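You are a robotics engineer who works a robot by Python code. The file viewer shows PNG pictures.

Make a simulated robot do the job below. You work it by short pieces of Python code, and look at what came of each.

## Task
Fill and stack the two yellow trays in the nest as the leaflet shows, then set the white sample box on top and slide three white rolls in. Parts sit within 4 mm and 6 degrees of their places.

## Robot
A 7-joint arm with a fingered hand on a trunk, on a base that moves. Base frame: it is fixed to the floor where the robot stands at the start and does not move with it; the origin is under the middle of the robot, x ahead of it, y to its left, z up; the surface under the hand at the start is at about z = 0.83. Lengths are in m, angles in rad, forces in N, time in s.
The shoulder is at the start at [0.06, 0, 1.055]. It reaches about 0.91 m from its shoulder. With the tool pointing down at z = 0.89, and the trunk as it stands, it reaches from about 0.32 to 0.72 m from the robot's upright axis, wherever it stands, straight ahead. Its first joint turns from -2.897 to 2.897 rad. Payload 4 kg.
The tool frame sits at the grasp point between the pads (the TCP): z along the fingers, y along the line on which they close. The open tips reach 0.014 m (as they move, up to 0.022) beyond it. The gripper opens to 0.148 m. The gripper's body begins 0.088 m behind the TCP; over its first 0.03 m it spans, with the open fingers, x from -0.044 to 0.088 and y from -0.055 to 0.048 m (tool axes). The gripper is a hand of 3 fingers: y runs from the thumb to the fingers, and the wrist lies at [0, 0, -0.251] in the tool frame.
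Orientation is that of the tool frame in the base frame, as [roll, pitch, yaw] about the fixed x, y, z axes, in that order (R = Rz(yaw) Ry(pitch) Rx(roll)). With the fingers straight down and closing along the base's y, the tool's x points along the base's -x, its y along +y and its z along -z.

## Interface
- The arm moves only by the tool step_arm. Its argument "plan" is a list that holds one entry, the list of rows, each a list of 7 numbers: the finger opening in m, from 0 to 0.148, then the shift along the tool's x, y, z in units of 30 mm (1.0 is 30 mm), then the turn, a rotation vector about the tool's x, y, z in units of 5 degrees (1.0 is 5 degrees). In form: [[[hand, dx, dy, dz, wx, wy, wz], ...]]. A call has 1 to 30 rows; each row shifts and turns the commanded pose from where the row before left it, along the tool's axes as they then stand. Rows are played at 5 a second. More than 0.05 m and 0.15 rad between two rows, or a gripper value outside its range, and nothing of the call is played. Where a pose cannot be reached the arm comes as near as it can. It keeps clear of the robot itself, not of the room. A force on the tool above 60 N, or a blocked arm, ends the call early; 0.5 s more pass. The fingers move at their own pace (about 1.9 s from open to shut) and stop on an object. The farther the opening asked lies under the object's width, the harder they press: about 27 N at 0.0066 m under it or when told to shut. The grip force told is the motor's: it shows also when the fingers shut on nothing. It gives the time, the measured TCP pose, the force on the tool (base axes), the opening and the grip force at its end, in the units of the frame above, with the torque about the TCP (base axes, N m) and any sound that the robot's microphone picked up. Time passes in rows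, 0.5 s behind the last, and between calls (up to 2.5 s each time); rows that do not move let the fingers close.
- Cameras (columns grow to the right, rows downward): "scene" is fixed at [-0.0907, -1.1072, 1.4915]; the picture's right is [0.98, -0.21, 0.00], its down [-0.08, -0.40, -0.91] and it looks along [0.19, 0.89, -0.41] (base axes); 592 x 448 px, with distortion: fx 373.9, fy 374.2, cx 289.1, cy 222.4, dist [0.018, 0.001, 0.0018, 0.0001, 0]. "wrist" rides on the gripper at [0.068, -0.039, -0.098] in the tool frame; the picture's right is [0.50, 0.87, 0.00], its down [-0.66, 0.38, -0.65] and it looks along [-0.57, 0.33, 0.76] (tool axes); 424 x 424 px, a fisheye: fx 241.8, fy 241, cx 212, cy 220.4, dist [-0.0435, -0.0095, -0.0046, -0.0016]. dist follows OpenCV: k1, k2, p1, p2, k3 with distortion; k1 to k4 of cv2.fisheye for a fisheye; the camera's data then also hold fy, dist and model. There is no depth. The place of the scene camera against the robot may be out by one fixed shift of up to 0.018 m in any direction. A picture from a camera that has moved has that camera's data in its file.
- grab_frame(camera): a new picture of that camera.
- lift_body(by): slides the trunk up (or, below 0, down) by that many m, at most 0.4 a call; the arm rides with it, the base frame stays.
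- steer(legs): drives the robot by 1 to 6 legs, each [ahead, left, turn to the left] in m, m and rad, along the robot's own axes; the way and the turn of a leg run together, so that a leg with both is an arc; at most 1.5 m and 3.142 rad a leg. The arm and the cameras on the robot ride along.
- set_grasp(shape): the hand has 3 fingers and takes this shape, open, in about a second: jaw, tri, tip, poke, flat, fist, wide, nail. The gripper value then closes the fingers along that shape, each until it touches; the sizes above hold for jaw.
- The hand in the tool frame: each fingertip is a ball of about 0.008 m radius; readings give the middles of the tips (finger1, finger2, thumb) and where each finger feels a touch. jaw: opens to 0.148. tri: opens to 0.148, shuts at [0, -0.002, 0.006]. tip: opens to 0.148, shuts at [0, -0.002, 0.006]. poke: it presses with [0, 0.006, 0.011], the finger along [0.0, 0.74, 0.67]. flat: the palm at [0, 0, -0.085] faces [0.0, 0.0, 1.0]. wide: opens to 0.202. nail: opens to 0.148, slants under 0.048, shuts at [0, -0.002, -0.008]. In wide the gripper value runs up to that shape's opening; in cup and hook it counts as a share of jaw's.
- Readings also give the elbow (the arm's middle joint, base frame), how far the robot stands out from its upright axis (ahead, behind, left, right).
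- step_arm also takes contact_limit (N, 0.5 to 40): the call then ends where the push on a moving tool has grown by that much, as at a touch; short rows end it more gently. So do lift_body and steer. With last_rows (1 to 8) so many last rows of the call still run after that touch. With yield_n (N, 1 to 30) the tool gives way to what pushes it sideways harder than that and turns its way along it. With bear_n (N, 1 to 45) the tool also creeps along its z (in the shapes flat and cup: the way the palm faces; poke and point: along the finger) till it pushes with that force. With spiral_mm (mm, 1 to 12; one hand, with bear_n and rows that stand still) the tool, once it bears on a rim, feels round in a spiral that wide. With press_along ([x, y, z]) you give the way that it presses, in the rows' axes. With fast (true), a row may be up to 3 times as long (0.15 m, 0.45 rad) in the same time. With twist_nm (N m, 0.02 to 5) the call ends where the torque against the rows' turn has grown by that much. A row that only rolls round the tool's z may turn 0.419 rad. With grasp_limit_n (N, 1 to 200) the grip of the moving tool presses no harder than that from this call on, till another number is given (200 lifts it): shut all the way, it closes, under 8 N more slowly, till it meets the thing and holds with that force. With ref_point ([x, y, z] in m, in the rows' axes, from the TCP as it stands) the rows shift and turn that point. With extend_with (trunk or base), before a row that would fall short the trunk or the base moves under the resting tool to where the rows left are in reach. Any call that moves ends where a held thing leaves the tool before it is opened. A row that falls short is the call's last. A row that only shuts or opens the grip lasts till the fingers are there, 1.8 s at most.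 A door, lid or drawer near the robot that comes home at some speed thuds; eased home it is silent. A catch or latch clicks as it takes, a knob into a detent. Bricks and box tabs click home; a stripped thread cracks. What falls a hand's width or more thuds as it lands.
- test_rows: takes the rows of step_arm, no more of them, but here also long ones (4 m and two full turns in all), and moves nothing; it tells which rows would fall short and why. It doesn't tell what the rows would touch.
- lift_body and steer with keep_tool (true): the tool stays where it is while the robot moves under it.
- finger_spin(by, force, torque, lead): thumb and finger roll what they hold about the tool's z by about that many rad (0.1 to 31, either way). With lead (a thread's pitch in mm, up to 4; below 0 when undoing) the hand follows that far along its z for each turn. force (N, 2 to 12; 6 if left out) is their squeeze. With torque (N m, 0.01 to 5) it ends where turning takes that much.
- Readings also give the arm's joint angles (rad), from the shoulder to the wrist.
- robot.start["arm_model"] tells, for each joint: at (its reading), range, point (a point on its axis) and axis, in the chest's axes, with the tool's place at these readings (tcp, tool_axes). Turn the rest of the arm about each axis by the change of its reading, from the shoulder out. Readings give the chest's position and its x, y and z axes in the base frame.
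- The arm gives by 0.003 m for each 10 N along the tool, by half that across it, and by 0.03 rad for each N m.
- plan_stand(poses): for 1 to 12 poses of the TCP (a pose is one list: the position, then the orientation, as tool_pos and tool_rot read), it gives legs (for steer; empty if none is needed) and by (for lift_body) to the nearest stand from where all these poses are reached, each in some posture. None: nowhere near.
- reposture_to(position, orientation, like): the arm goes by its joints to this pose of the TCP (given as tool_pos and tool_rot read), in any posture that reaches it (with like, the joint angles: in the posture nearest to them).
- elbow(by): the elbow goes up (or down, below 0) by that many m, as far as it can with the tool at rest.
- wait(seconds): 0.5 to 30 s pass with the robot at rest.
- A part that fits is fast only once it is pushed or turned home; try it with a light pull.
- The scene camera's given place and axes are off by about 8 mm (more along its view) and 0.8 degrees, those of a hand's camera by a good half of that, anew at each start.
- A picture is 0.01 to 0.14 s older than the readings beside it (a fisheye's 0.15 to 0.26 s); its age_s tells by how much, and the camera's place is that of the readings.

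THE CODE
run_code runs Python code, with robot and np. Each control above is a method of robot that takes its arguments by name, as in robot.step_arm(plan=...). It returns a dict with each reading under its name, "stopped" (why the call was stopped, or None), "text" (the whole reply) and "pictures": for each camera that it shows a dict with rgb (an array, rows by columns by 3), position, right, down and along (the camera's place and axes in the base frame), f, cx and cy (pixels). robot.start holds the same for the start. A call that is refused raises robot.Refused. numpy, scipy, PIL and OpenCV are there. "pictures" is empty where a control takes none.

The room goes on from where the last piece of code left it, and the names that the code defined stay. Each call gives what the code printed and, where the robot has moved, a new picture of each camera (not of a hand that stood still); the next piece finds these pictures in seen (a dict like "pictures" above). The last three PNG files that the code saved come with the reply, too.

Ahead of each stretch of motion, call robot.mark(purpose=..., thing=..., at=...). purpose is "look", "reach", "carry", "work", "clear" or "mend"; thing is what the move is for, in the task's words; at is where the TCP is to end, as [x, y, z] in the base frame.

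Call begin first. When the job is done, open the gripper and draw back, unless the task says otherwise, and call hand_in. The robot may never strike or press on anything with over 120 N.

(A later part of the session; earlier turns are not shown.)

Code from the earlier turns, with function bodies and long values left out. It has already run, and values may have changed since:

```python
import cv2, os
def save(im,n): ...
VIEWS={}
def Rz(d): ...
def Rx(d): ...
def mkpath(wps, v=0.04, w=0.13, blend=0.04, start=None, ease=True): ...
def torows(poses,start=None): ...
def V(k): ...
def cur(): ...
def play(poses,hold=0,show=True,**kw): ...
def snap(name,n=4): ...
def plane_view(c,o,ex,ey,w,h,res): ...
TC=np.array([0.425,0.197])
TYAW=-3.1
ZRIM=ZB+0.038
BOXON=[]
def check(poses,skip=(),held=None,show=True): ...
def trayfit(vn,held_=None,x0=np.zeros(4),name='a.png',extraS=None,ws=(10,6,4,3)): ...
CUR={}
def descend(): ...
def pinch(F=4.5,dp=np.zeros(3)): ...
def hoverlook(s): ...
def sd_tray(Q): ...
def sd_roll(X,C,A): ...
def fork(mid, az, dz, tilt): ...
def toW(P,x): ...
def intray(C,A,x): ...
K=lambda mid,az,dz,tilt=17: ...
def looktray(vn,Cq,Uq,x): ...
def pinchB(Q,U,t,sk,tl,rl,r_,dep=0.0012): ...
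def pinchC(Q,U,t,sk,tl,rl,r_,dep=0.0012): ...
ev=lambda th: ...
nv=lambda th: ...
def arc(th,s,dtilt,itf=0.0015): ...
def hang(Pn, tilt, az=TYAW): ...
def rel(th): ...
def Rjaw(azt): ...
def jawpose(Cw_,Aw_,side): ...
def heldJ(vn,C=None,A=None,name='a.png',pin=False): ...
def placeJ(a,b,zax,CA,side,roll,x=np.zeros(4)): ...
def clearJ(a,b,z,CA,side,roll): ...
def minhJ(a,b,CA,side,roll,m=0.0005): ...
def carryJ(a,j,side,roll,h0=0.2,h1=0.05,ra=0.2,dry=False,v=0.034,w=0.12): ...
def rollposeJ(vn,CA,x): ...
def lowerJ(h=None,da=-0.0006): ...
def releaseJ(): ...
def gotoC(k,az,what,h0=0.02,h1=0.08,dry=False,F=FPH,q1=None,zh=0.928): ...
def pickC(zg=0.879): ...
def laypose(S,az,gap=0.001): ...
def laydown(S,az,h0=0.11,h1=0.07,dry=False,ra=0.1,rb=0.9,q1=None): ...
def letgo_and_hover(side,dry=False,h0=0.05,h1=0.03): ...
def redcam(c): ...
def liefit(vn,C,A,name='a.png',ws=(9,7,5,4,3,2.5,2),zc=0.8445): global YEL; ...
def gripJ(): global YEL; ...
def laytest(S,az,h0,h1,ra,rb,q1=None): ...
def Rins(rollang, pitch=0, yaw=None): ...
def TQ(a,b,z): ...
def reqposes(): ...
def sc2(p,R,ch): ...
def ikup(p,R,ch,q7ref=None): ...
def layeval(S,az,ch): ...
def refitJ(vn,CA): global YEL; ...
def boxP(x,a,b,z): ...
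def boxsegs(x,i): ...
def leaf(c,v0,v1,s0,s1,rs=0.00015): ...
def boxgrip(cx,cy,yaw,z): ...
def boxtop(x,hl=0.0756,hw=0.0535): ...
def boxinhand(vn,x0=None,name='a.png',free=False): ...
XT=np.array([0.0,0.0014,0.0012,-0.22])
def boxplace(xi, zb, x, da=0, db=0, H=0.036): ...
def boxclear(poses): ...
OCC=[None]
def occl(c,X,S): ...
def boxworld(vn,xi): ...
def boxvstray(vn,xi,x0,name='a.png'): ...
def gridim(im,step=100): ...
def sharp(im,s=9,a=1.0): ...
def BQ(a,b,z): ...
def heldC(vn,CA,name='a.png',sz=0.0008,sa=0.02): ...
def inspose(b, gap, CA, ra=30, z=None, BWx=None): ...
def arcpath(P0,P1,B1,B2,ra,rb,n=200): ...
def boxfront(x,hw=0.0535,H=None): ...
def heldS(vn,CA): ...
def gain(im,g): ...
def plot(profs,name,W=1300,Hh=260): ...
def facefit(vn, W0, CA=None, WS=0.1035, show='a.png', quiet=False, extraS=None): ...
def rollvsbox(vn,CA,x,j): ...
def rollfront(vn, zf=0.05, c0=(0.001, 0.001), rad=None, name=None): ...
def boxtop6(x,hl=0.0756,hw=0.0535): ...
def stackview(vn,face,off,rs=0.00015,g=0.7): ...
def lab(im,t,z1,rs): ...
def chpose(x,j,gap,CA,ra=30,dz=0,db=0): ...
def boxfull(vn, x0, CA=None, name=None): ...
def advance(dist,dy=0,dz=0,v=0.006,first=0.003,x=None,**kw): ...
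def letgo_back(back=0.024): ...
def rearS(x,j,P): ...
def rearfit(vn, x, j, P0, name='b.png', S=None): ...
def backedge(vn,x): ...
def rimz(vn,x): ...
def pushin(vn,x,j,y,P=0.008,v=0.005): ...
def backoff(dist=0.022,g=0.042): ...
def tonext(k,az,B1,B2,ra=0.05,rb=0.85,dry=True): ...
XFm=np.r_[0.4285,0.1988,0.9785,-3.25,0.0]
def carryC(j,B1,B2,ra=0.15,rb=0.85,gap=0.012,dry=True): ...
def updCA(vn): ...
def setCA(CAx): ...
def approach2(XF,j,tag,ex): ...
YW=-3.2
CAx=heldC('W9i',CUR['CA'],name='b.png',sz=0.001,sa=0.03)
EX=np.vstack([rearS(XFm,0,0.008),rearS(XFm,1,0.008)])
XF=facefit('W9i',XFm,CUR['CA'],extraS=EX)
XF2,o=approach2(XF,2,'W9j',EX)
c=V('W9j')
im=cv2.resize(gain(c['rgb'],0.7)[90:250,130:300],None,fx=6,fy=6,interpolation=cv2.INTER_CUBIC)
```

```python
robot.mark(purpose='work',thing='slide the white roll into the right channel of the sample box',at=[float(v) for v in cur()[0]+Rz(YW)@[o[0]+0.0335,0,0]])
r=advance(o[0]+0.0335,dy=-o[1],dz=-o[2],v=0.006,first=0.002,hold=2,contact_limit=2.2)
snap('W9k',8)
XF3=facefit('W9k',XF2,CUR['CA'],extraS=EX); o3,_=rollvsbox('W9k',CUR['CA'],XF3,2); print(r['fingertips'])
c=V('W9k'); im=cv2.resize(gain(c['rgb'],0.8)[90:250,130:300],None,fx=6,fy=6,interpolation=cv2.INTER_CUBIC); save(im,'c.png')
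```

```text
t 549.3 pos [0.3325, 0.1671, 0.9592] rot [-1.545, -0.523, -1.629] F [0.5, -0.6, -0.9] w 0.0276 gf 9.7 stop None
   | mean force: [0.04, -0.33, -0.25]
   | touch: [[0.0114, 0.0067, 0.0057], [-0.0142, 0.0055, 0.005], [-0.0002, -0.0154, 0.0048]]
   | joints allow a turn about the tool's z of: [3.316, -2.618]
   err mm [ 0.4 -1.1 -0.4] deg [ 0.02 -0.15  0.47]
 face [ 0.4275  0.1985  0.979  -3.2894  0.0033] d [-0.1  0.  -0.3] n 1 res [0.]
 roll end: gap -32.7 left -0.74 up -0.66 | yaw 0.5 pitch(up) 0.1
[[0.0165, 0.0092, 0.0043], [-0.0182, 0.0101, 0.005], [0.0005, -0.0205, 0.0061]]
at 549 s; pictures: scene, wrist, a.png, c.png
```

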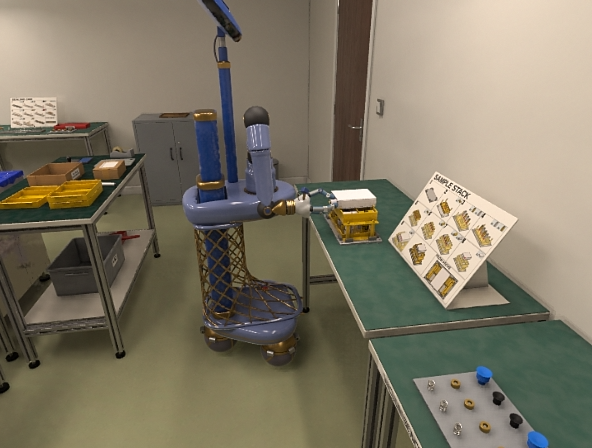

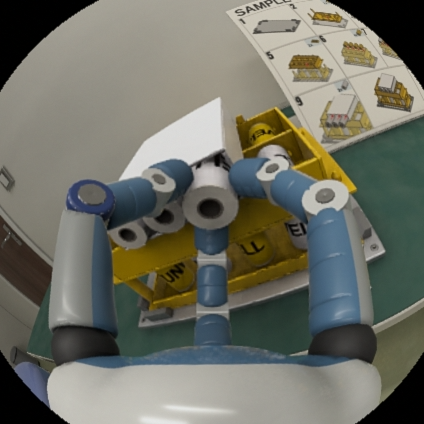

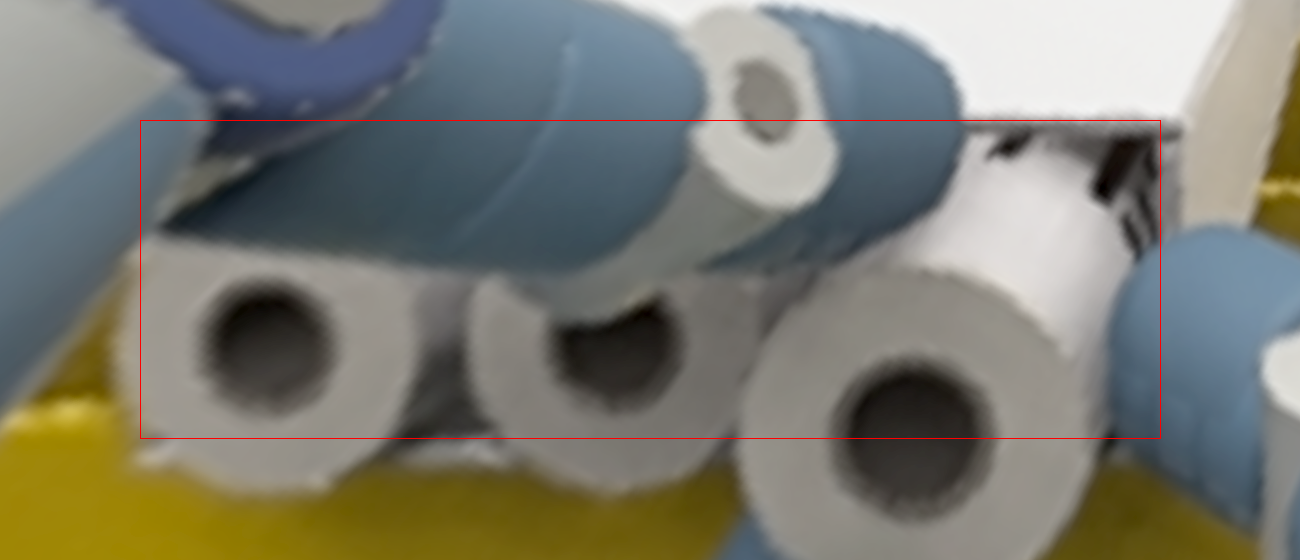

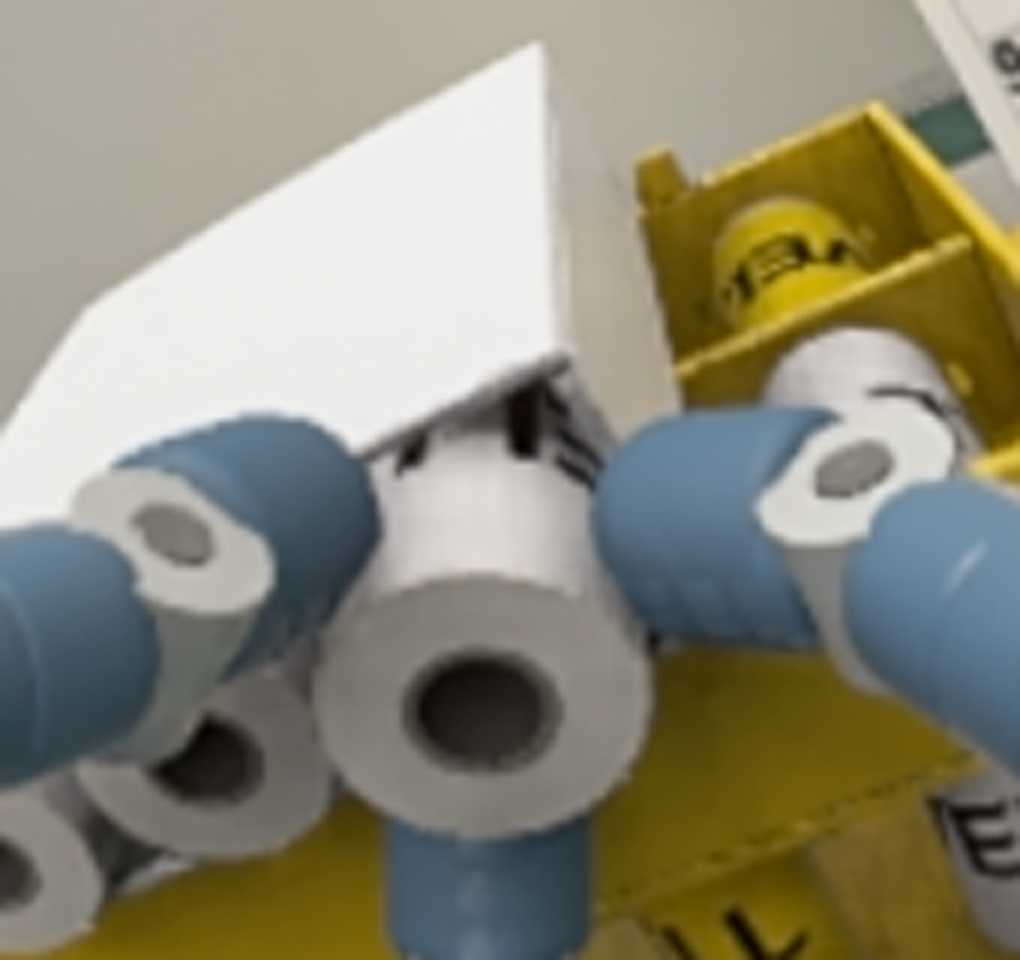

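```python
r=letgo_back(0.024)
snap('W9m',8)
XF6=facefit('W9m',XF3,None,extraS=np.vstack([EX,rearS(XF3,2,0.023)])); y=rearfit('W9m',XF6,2,0.023)
for j in (0,1): rearfit('W9m',XF6,j,0.007,name=None)
v_=VIEWS['W9m']; d=(Rz(XF6[3])@Rx(XF6[4]))[:,0]; print('tips off face',((XF6[:3]-v_['tp'])@d-0.075-0.0137)*1000)
```

```text
t 552.1 pos [0.3074, 0.1687, 0.9596] rot [-1.545, -0.523, -1.629] F [-0.4, -0.7, 0.3] w 0.0403 gf 0.0 stop None
   | mean force: [-0.23, -0.32, 0.25]
   | joints allow a turn about the tool's z of: [3.316, -2.618]
   err mm [-0.7 -0.9  0.7] deg [ 0.02 -0.15  0.47]
 face [ 0.427   0.1985  0.9789 -3.2944  0.0408] d [-0.5  0.  -0.1] n 3 res [ 0.   0.1 -0.1]
 roll 2 stands out 23.3 mm, left 1.3, height -0.7, n 70
 roll 0 stands out 7.8 mm, left -1.6, height -0.1, n 25
 roll 1 stands out 7.1 mm, left 0.4, height -0.2, n 35
tips off face 28.993849412950873
at 552 s; pictures: scene, wrist, a.png, b.png
```

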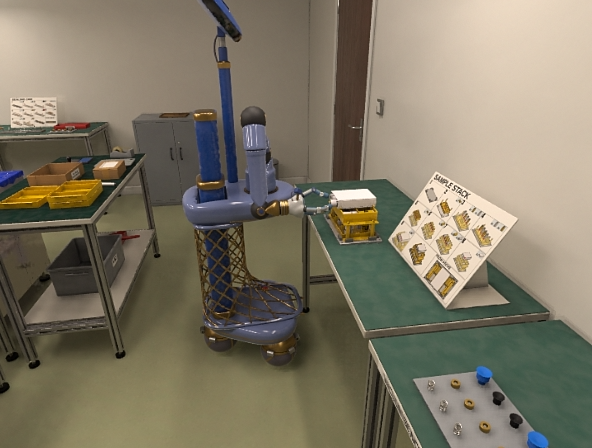

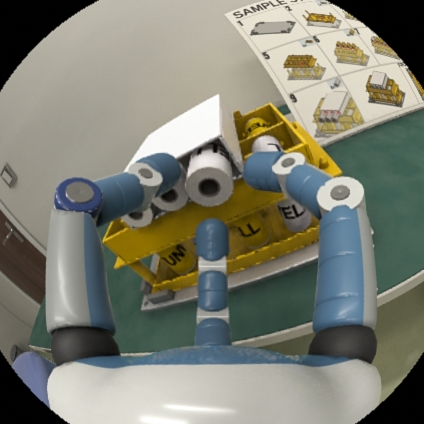

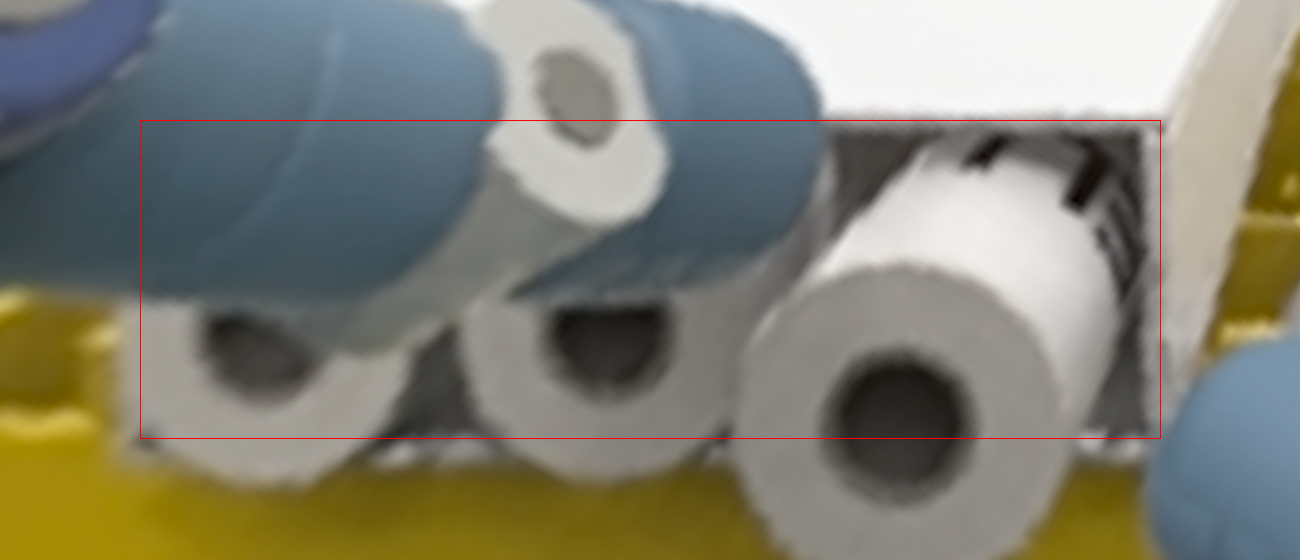

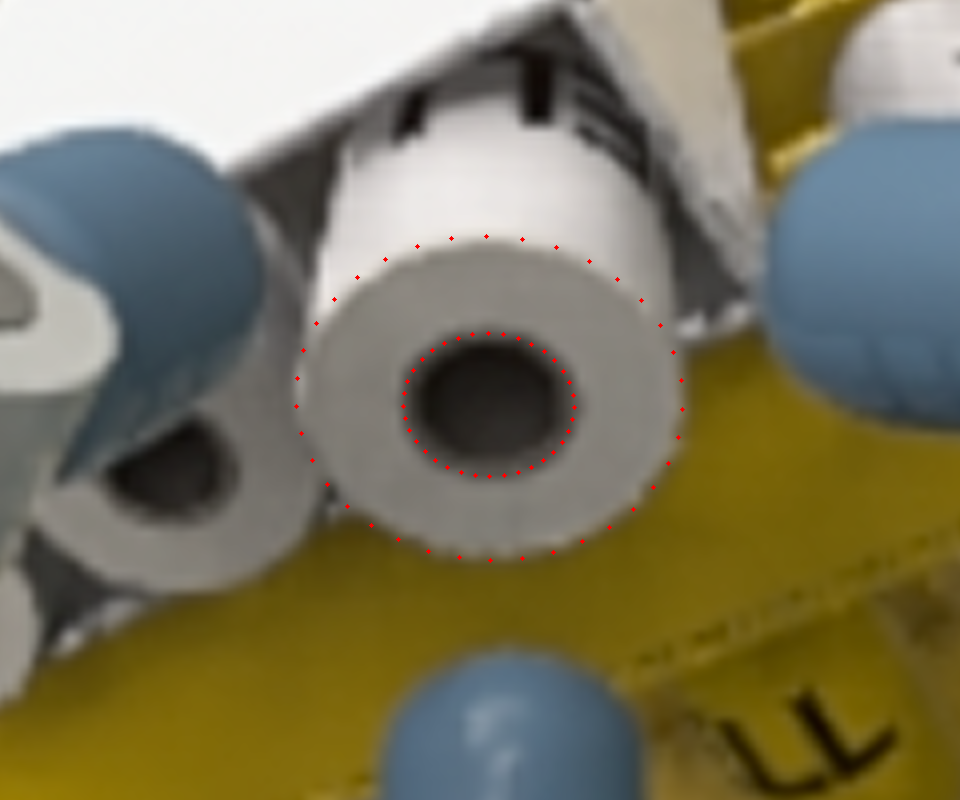

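```python
r=pushin('W9m',XF6,2,y)
snap('W9p',8)
c=V('W9p'); im=cv2.resize(gain(c['rgb'],0.8)[90:250,130:300],None,fx=6,fy=6,interpolation=cv2.INTER_CUBIC); save(im,'c.png')
v_=VIEWS['W9p']; d=(Rz(XF6[3])@Rx(XF6[4]))[:,0]; print('tips off face',((XF6[:3]-v_['tp'])@d-0.075-0.0137)*1000)
```

```text
tips stand 29.0 off the face; roll 23.3
t 555.4 pos [0.3286, 0.1704, 0.9599] rot [-1.545, -0.523, -1.629] F [-1.9, 0.5, 0.0] w 0.0056 gf 0.0 stop None
   | mean force: [-2.15, 0.68, -0.04]
   | touch: [[0.0052, 0.0071, 0.0153], [-0.0049, 0.0075, 0.0155], -]
   | joints allow a turn about the tool's z of: [3.316, -2.618]
   err mm [-0.6 -1.2  1.2] deg [ 0.02 -0.15  0.47]
[[0.008, 0.0048, 0.0051], [-0.0087, 0.0042, 0.0052], [0.0003, -0.0101, 0.0063]]
tips off face 7.926578801968485
at 555 s; pictures: scene, wrist, c.png
```

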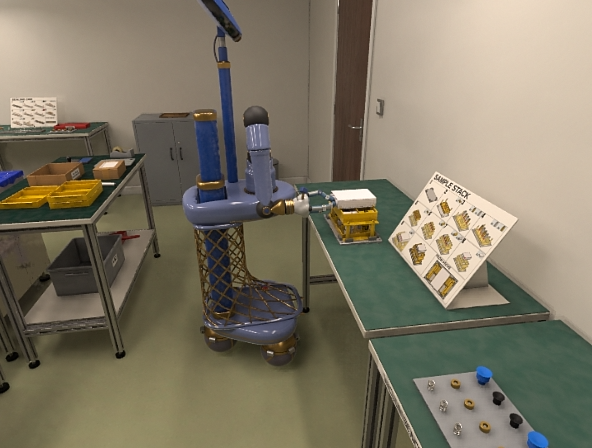

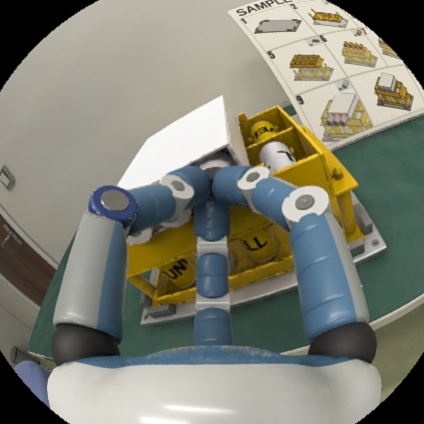

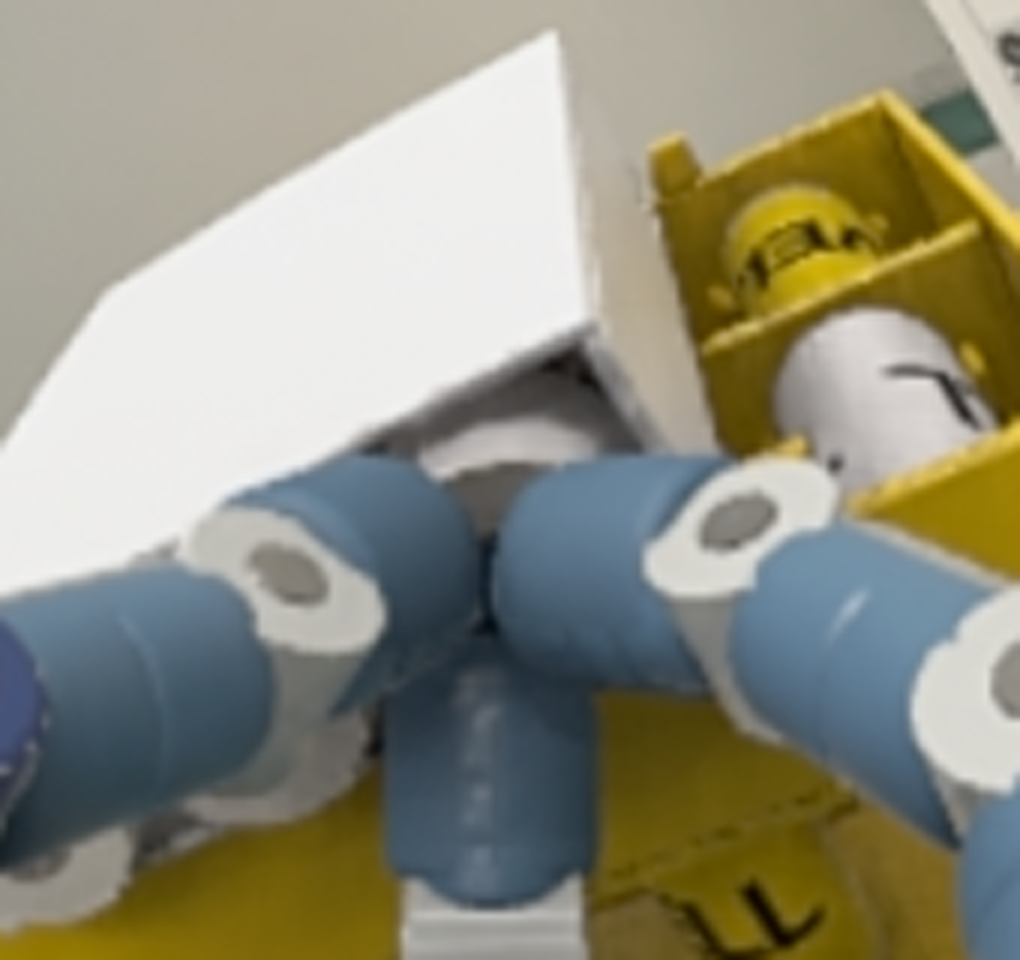

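```python
BOXON.append(((-0.0755,-0.0345,0.9565),(0.004,0.0145,0.0145)))
p,R=cur(); M=Rz(YW)
q1=p+M@[-0.025,0,0.002]; q2=p+M@[-0.065,0.025,0.045]
ps=mkpath([(q1,R,None),(q2,R,None)],v=0.014,blend=0.012)
gs=np.linspace(0.005,0.12,len(ps)); gs[0]=0.005
FIN=[(a,b,float(g)) for (a,b,_),g in zip(ps,gs)]
print([np.round(a,3).tolist() for a,_,_ in FIN], np.round(gs,3))
rows=check(FIN); print(robot.test_rows(plan=[torows(FIN)])['text'][:300])
```

```text
[[0.322, 0.172, 0.959], [0.309, 0.173, 0.961], [0.298, 0.177, 0.968], [0.29, 0.183, 0.976], [0.282, 0.189, 0.985], [0.274, 0.194, 0.994], [0.268, 0.199, 1.001], [0.266, 0.2, 1.004]] [0.005 0.021 0.038 0.054 0.071 0.087 0.104 0.12 ]
rows 8
 hand sta:7 sta:20 sta:30 sta:38 sta:46 sta:55 sta:61 sta:63
 arm 0.125 0.235 qmin [ 1.67  0.7   0.    2.14  1.36  1.6  -0.37] qmax [ 1.84  0.85  0.    2.24  1.53  1.63 -0.32] none 0
every row is in reach
fingertips at the last pose, as now bent (base frame): [[0.27, 0.189, 1.004], [0.271, 0.204, 0.996], [0.271, 0.203, 1.013]]
at 555 s; pictures: scene, wrist
```

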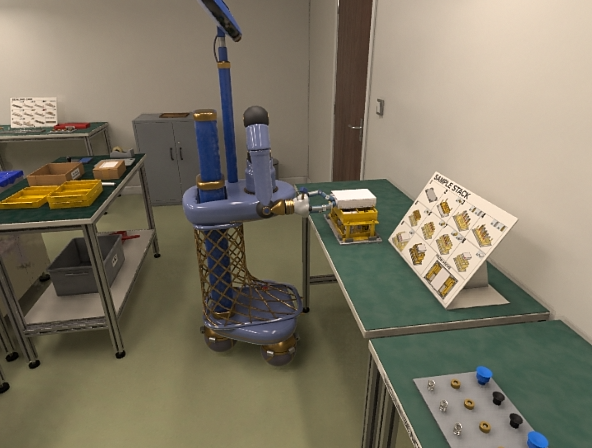

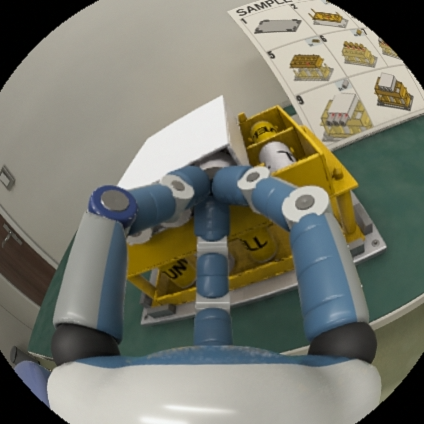

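```python
q2=p+M@[-0.08,0.02,0.04]
ps=mkpath([(q1,R,None),(q2,R,None)],v=0.014,blend=0.012)
gs=np.linspace(0.005,0.125,len(ps))
FIN=[(a,b,float(g)) for (a,b,_),g in zip(ps,gs)]
rows=check(FIN); t=robot.test_rows(plan=[torows(FIN)])['text']; print(t[:100]); assert 'every row is in reach' in t
robot.mark(purpose='clear',thing='finished sample stack',at=[float(v) for v in q2])
r=play(FIN,hold=3)
snap('END',10)
EX3=np.vstack([rearS(XFm,j,0.008) for j in range(3)])
XE=facefit('END',XFm,None,extraS=EX3)
for j in range(3): rearfit('END',XE,j,0.007,name=None)
print(rimz('END',XE),backedge('END',XE))
c=V('END'); save(cv2.resize(gain(c['rgb'],0.85)[70:300,90:350],None,fx=5,fy=5,interpolation=cv2.INTER_CUBIC),'c.png')
```

```text
rows 9
 hand sta:7 sta:18 sta:29 sta:39 sta:49 sta:58 sta:68 sta:75 sta:78
 arm 0.126 0.235 qmin [ 1.67  0.72  0.    2.14  1.32  1.6  -0.37] qmax [ 1.88  0.85  0.    2.21  1.53  1.64 -0.32] none 0
every row is in reach
fingertips at the last pose, as now bent (base frame): [[0.255, 0.185, 0.999],
t 558.3 pos [0.2497, 0.1937, 0.9996] rot [-1.55, -0.524, -1.631] F [-0.1, -0.5, -0.6] w 0.1204 gf 0.1 stop None
   | mean force: [0.07, 0.15, -0.22]
   | joints allow a turn about the tool's z of: [3.316, -2.793]
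   err mm [-0.8 -2.3  0.9] deg [-0.02  0.1   0.21]
 face [ 0.4292  0.1986  0.978  -3.2037 -0.1539] d [ 0.7 -0.2 -0.5] n 14 res [-0.2  0.1 -0.1 -0.1  0.  -0.1  0.   0.   0.1 -0.1 -0.   0.2  0.3  0.2]
 roll 0 stands out 8.0 mm, left -1.9, height -0.2, n 65
 roll 1 stands out 7.4 mm, left -0.3, height -0.2, n 64
 roll 2 stands out 7.7 mm, left -0.1, height -0.1, n 69
-0.038399999999999934 [-0.0006 -0.0006 -0.0006]
at 558 s; pictures: scene, wrist, a.png, c.png
```

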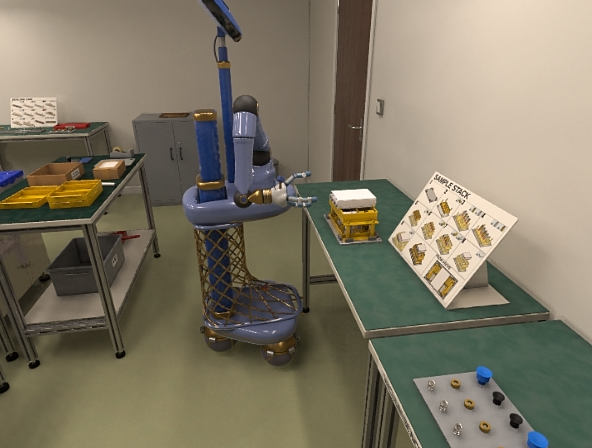

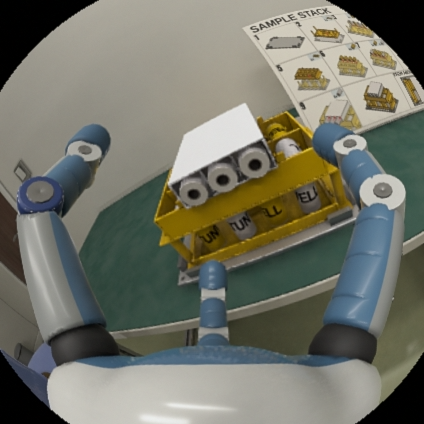

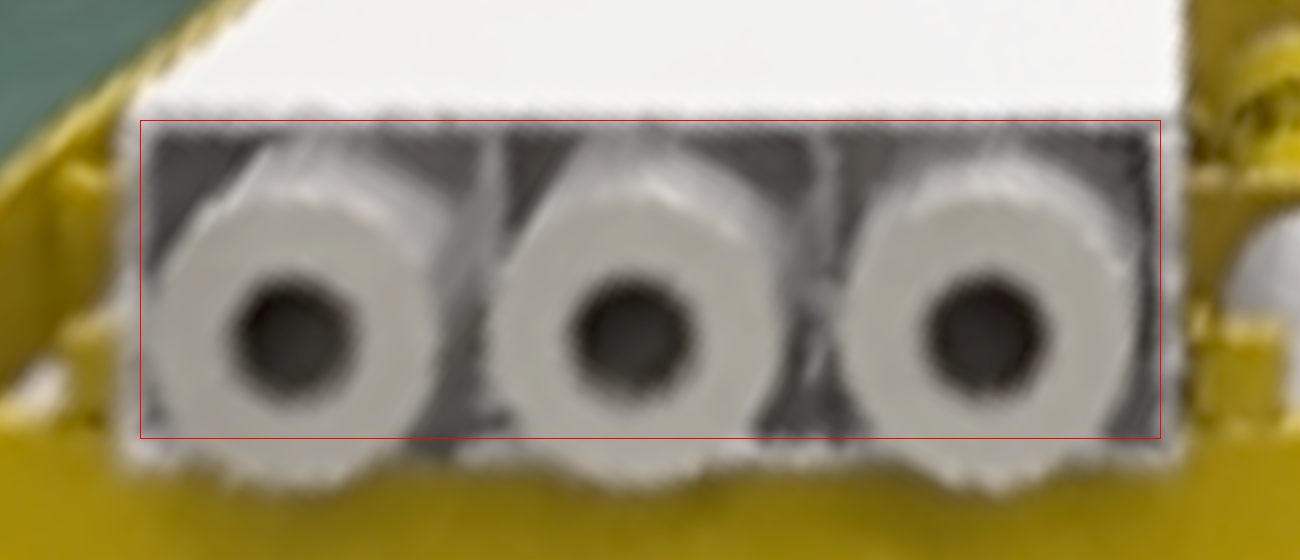

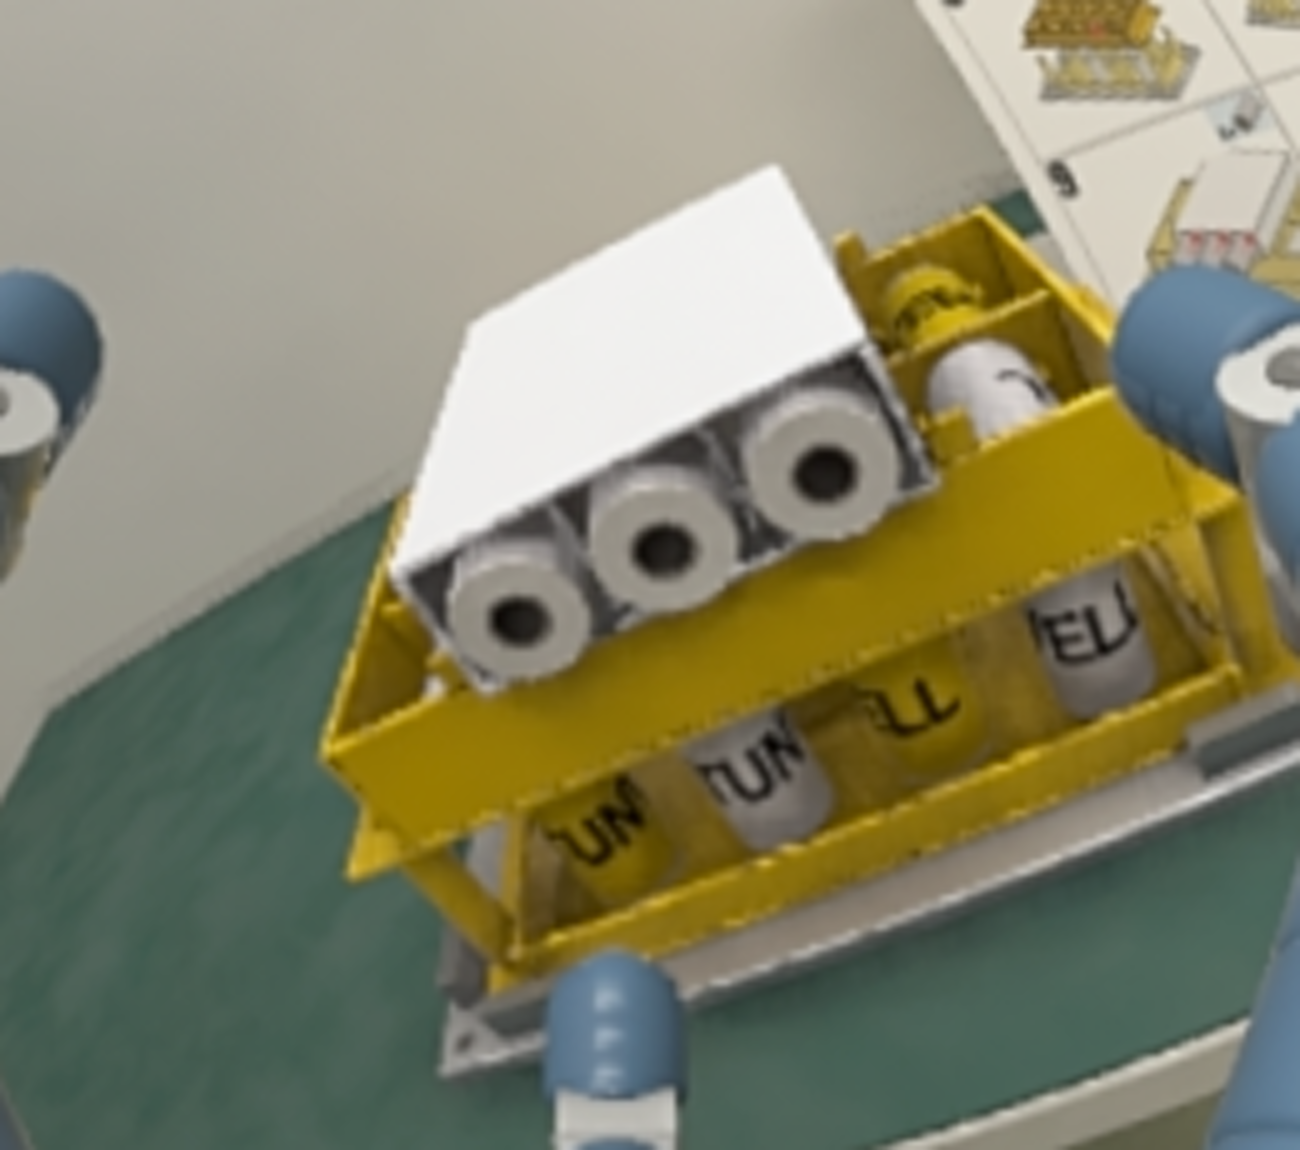

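```python
Rb=Rz(XE[3])@Rx(XE[4]); Cb=XE[:3]-Rb@[0,0,0.018]
OCC[0]=(Cb,Rb,np.array([0.0776,0.0555,0.020]))
try:
    x=trayfit('END',None,XT,name='a.png',extraS=EX3)
finally:
    OCC[0]=None
q=(Cb-np.r_[TC+x[:2],0])@Rz(TYAW+x[3])
print('box on tray: a %.1f b %.1f underside over rim %.1f yaw %.2f'%(q[0]*1000,q[1]*1000,(q[2]-0.018-ZRIM-x[2])*1000,XE[3]-TYAW-x[3]))
c=robot.grab_frame(camera='scene'); c=c['pictures']['scene'] if 'pictures' in c else c
save(cv2.resize(c['rgb'][160:270,270:420],None,fx=7,fy=7,interpolation=cv2.INTER_CUBIC),'b.png')
```

```text
tray [1.1 0.6 4.4] 0.14 sd [0.7 0.2 0.3] n 68 inl 66 med 0.23
box on tray: a 3.1 b 1.1 underside over rim 0.1 yaw -0.25
at 558 s; pictures: a.png, b.png
```

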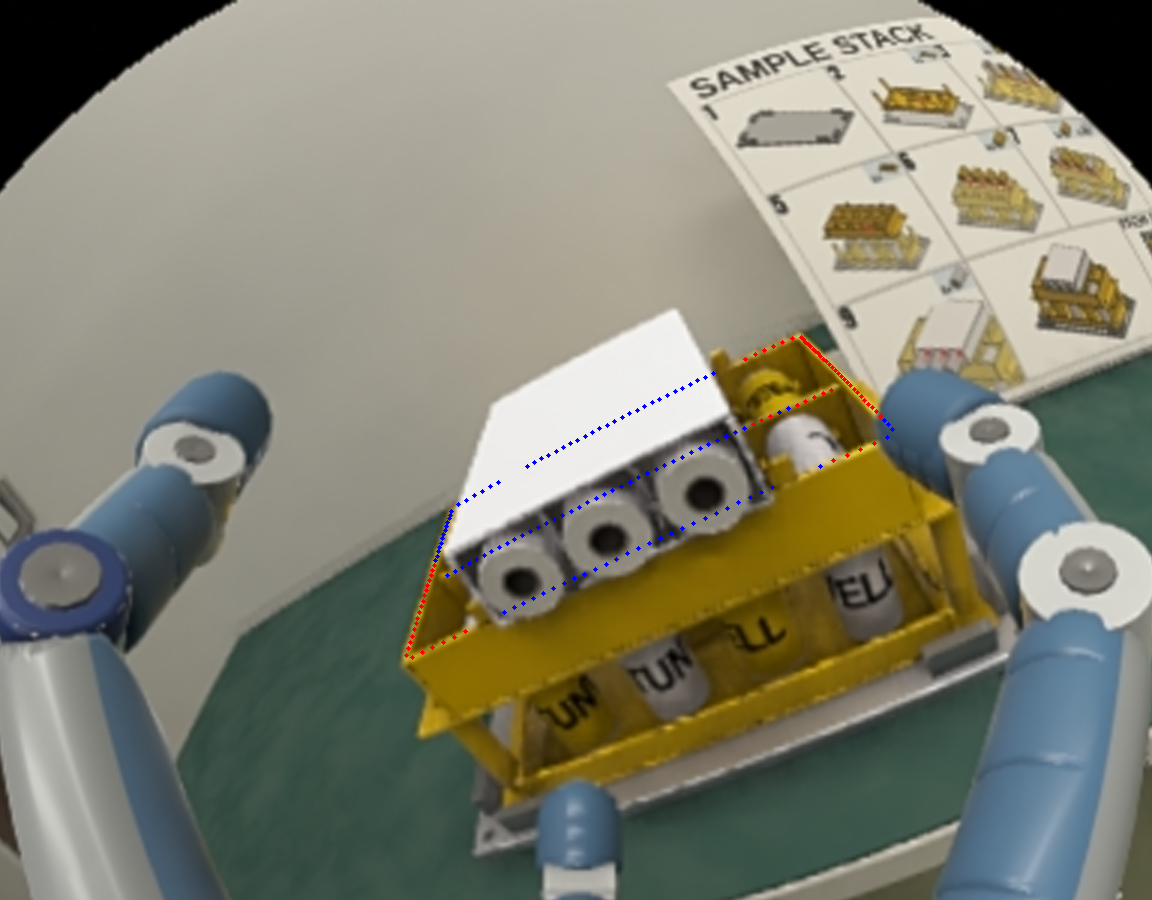

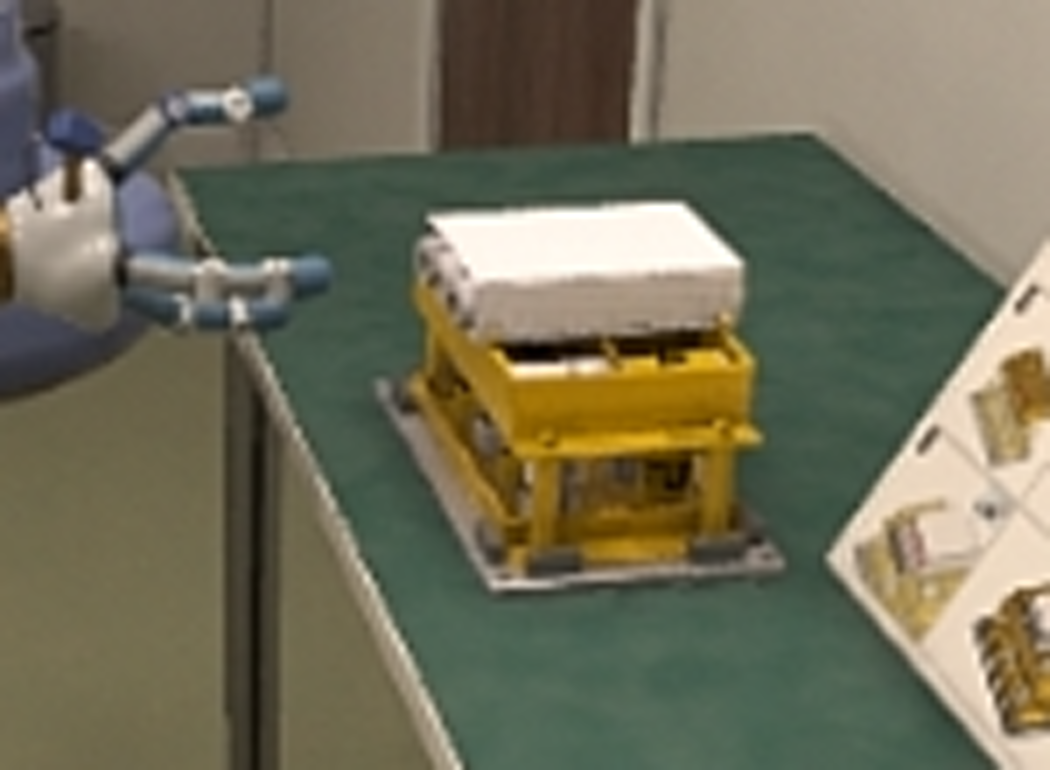

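```python
ks=list(VIEWS)[-32:]
for k in ks: print(k,np.round(V(k)['position'],3),np.round(V(k)['along'],2))
print(TC,TYAW,ZRIM,XT)
ims=[]
for k in ['Wba','W9a','W9g']:
    if k in VIEWS: ims.append(cv2.resize(gain(V(k)['rgb'],0.75),None,fx=1.5,fy=1.5,interpolation=cv2.INTER_CUBIC))
save(np.hstack(ims),'a.png')
```

```text
Ba [0.686 0.599 1.001] [ 0.33 -0.57 -0.75]
Bg [0.685 0.603 0.961] [ 0.33 -0.57 -0.75]
Bh [0.68  0.603 0.992] [ 0.33 -0.57 -0.75]
Bi [0.377 0.265 1.09 ] [ 0.3  -0.59 -0.75]
Bj [0.377 0.267 1.07 ] [ 0.29 -0.59 -0.75]
Bk [0.377 0.267 1.114] [ 0.29 -0.59 -0.75]
Waa [0.587 0.356 1.032] [-0.22 -0.62 -0.76]
Wag [0.588 0.354 0.98 ] [-0.23 -0.61 -0.75]
Wai [0.181 0.209 1.022] [ 0.78  0.29 -0.56]
Waj [0.197 0.211 1.03 ] [ 0.77  0.28 -0.58]
Wak [0.211 0.211 1.031] [ 0.77  0.28 -0.58]
Wal [0.236 0.209 1.03 ] [ 0.77  0.28 -0.58]
Wam [0.212 0.211 1.03 ] [ 0.77  0.28 -0.58]
Wan [0.23  0.207 1.026] [ 0.77  0.28 -0.58]
Wao [0.211 0.208 1.028] [ 0.77  0.28 -0.58]
Wba [0.598 0.5   1.028] [ 0.27 -0.6  -0.75]
Wbg [0.595 0.499 0.984] [ 0.28 -0.6  -0.75]
Wbi [0.184 0.172 1.027] [ 0.77  0.29 -0.57]
Wbj [0.193 0.176 1.024] [ 0.78  0.29 -0.56]
Wbl [0.233 0.174 1.025] [ 0.78  0.29 -0.56]
Wbm [0.209 0.175 1.024] [ 0.78  0.29 -0.56]
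Wbp [0.226 0.173 1.024] [ 0.78  0.29 -0.56]
Wbq [0.226 0.173 1.024] [ 0.78  0.29 -0.56]
Wbo [0.207 0.175 1.028] [ 0.78  0.29 -0.56]
W9a [0.52  0.601 1.03 ] [ 0.41 -0.51 -0.76]
W9g [0.514 0.6   0.983] [ 0.43 -0.51 -0.75]
W9i [0.184 0.139 1.022] [ 0.78  0.3  -0.55]
W9j [0.194 0.137 1.024] [ 0.78  0.29 -0.55]
W9k [0.229 0.134 1.023] [ 0.78  0.3  -0.55]
W9m [0.204 0.136 1.023] [ 0.78  0.3  -0.55]
W9p [0.226 0.137 1.023] [ 0.78  0.3  -0.55]
END [0.147 0.161 1.064] [ 0.78  0.29 -0.56]
[0.425 0.197] -3.1 0.9375 [ 0.      0.0014  0.0012 -0.22  ]
at 558 s; pictures: a.png
```

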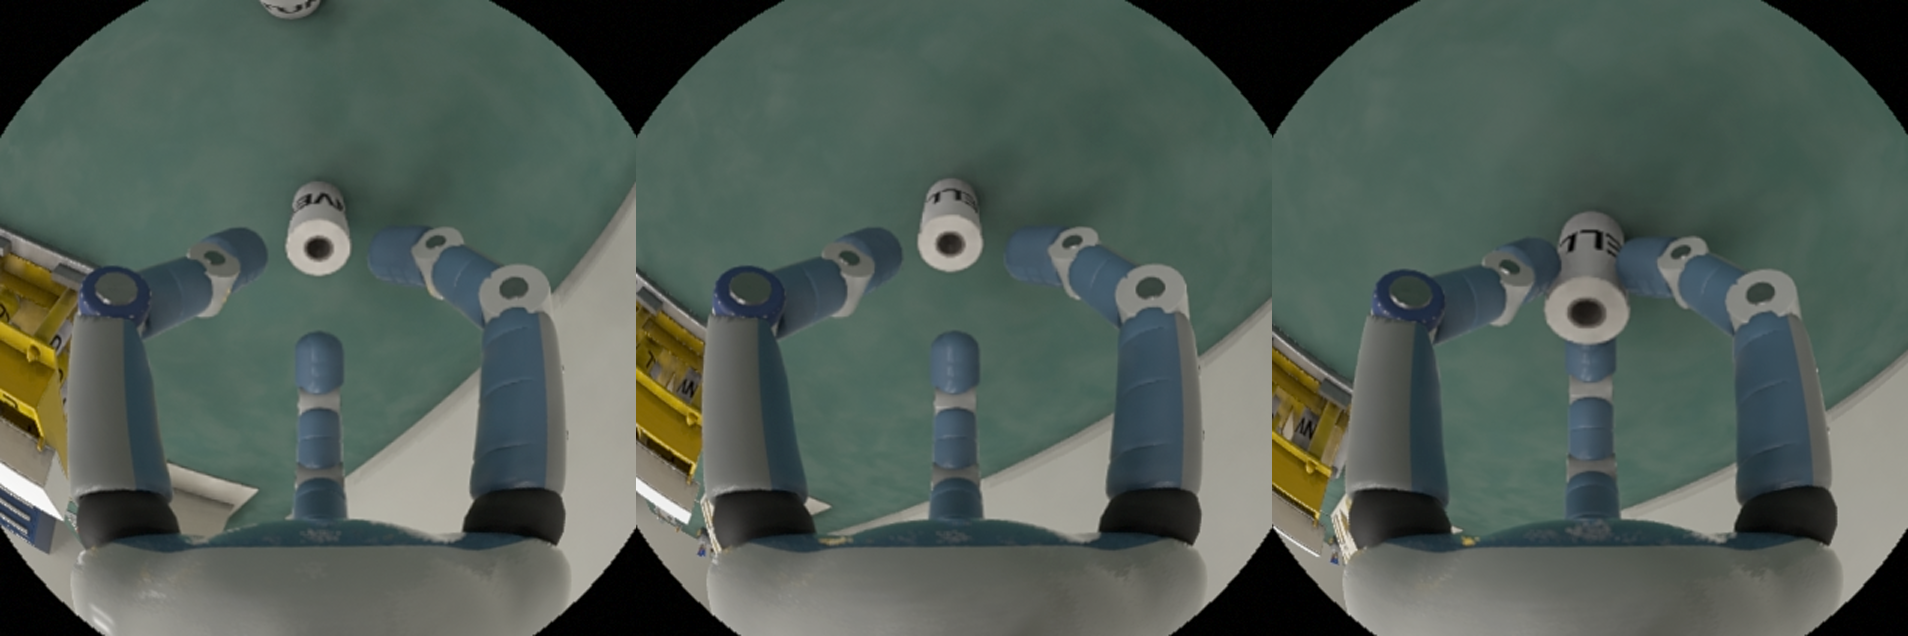

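```python
Mt=Rz(TYAW-0.15); O=np.r_[TC+[0.0005,0.001],ZRIM+0.002]
ims=[]
for k in ['Waa','Wag','Wba','W9a','W9g']:
    c=V(k); im=gain(plane_view(c,O+Mt@[0.11,0.055,0.05],-Mt[:,0],-Mt[:,2],0.22,0.075,0.00025),0.7).copy()
    for a in(0.075,0.064,0,-0.064,-0.075): cv2.line(im,(int((0.11-a)/0.00025),0),(int((0.11-a)/0.00025),20),(255,0,0),1); cv2.line(im,(int((0.11-a)/0.00025),280),(int((0.11-a)/0.00025),300),(255,0,0),1)
    cv2.putText(im,k,(700,40),0,1,(255,0,0),2); ims.append(im)
save(np.vstack(ims),'a.png')
# rim plane from the last view
x=trayfit.__call__ and x
Me=Rz(TYAW+x[3]); Oe=np.r_[TC+x[:2],ZRIM+x[2]]
c=V('END'); im=gain(plane_view(c,Oe+Me@[-0.03,0.11,0],-Me[:,1],-Me[:,0],0.22,0.07,0.00016),0.8).copy()
for a in(-0.064,-0.075): 
    yy_=int((-0.03-a)/0.00016)
    for u0 in range(0,1375,60): cv2.line(im,(u0,yy_),(u0+8,yy_),(255,0,0),1)
save(im,'b.png')
```

```text
at 558 s; pictures: a.png, b.png
```

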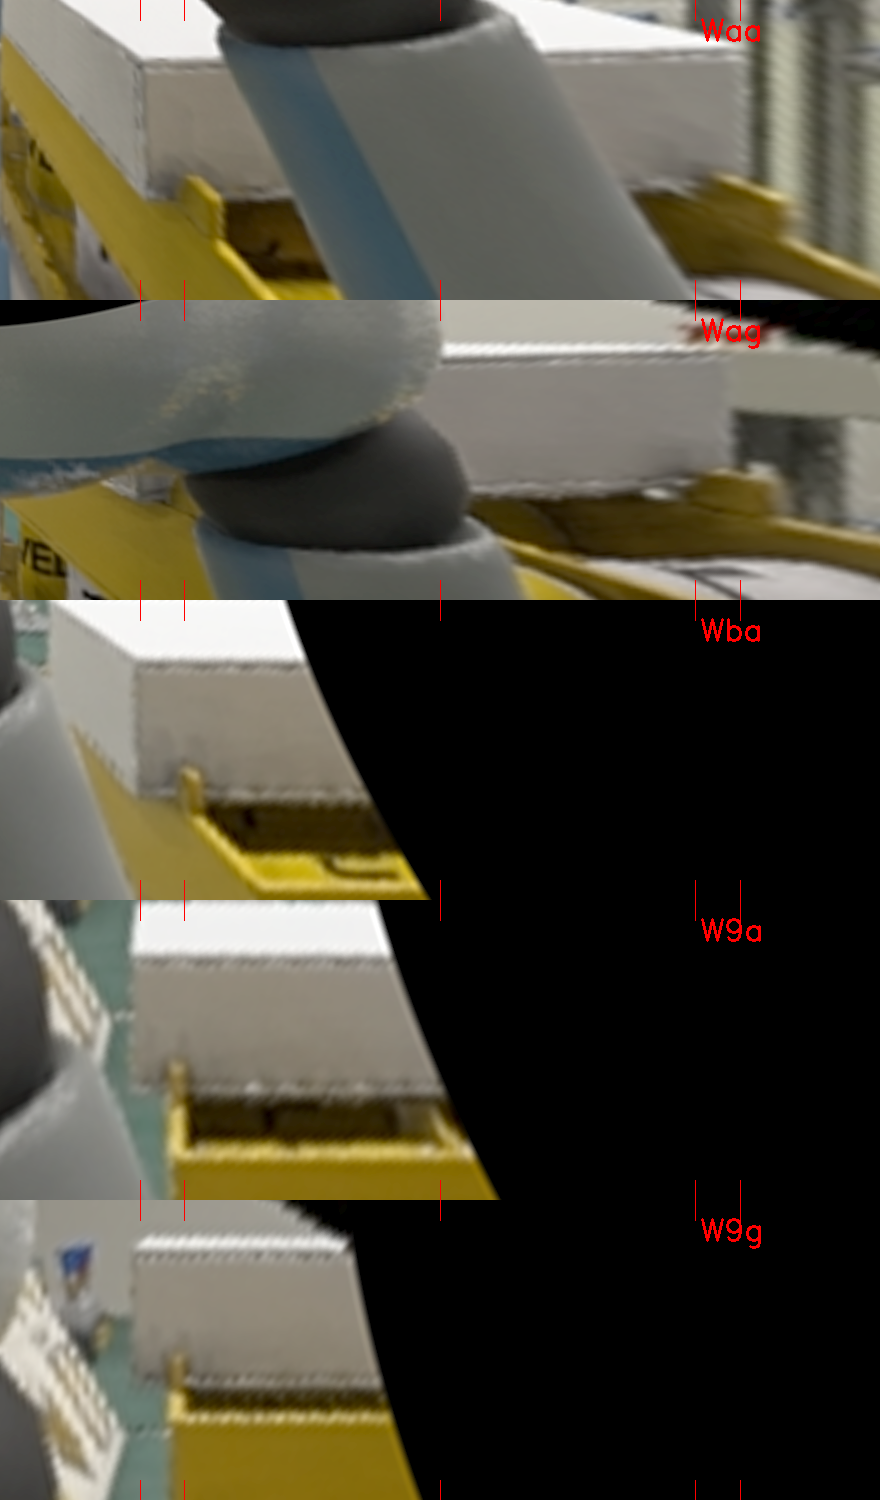

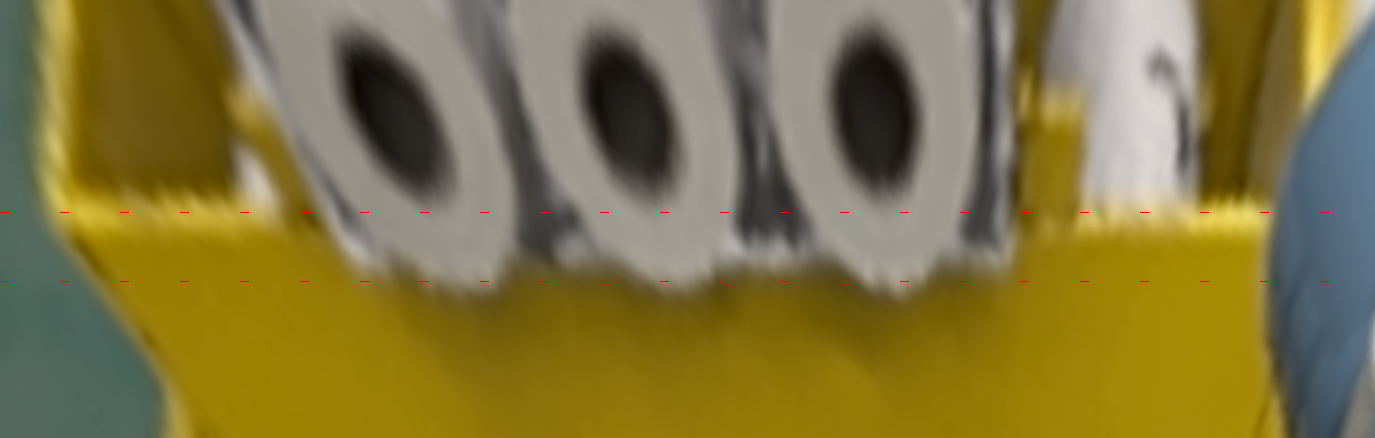

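Request:
hand_in()

```text
Handed in.
```

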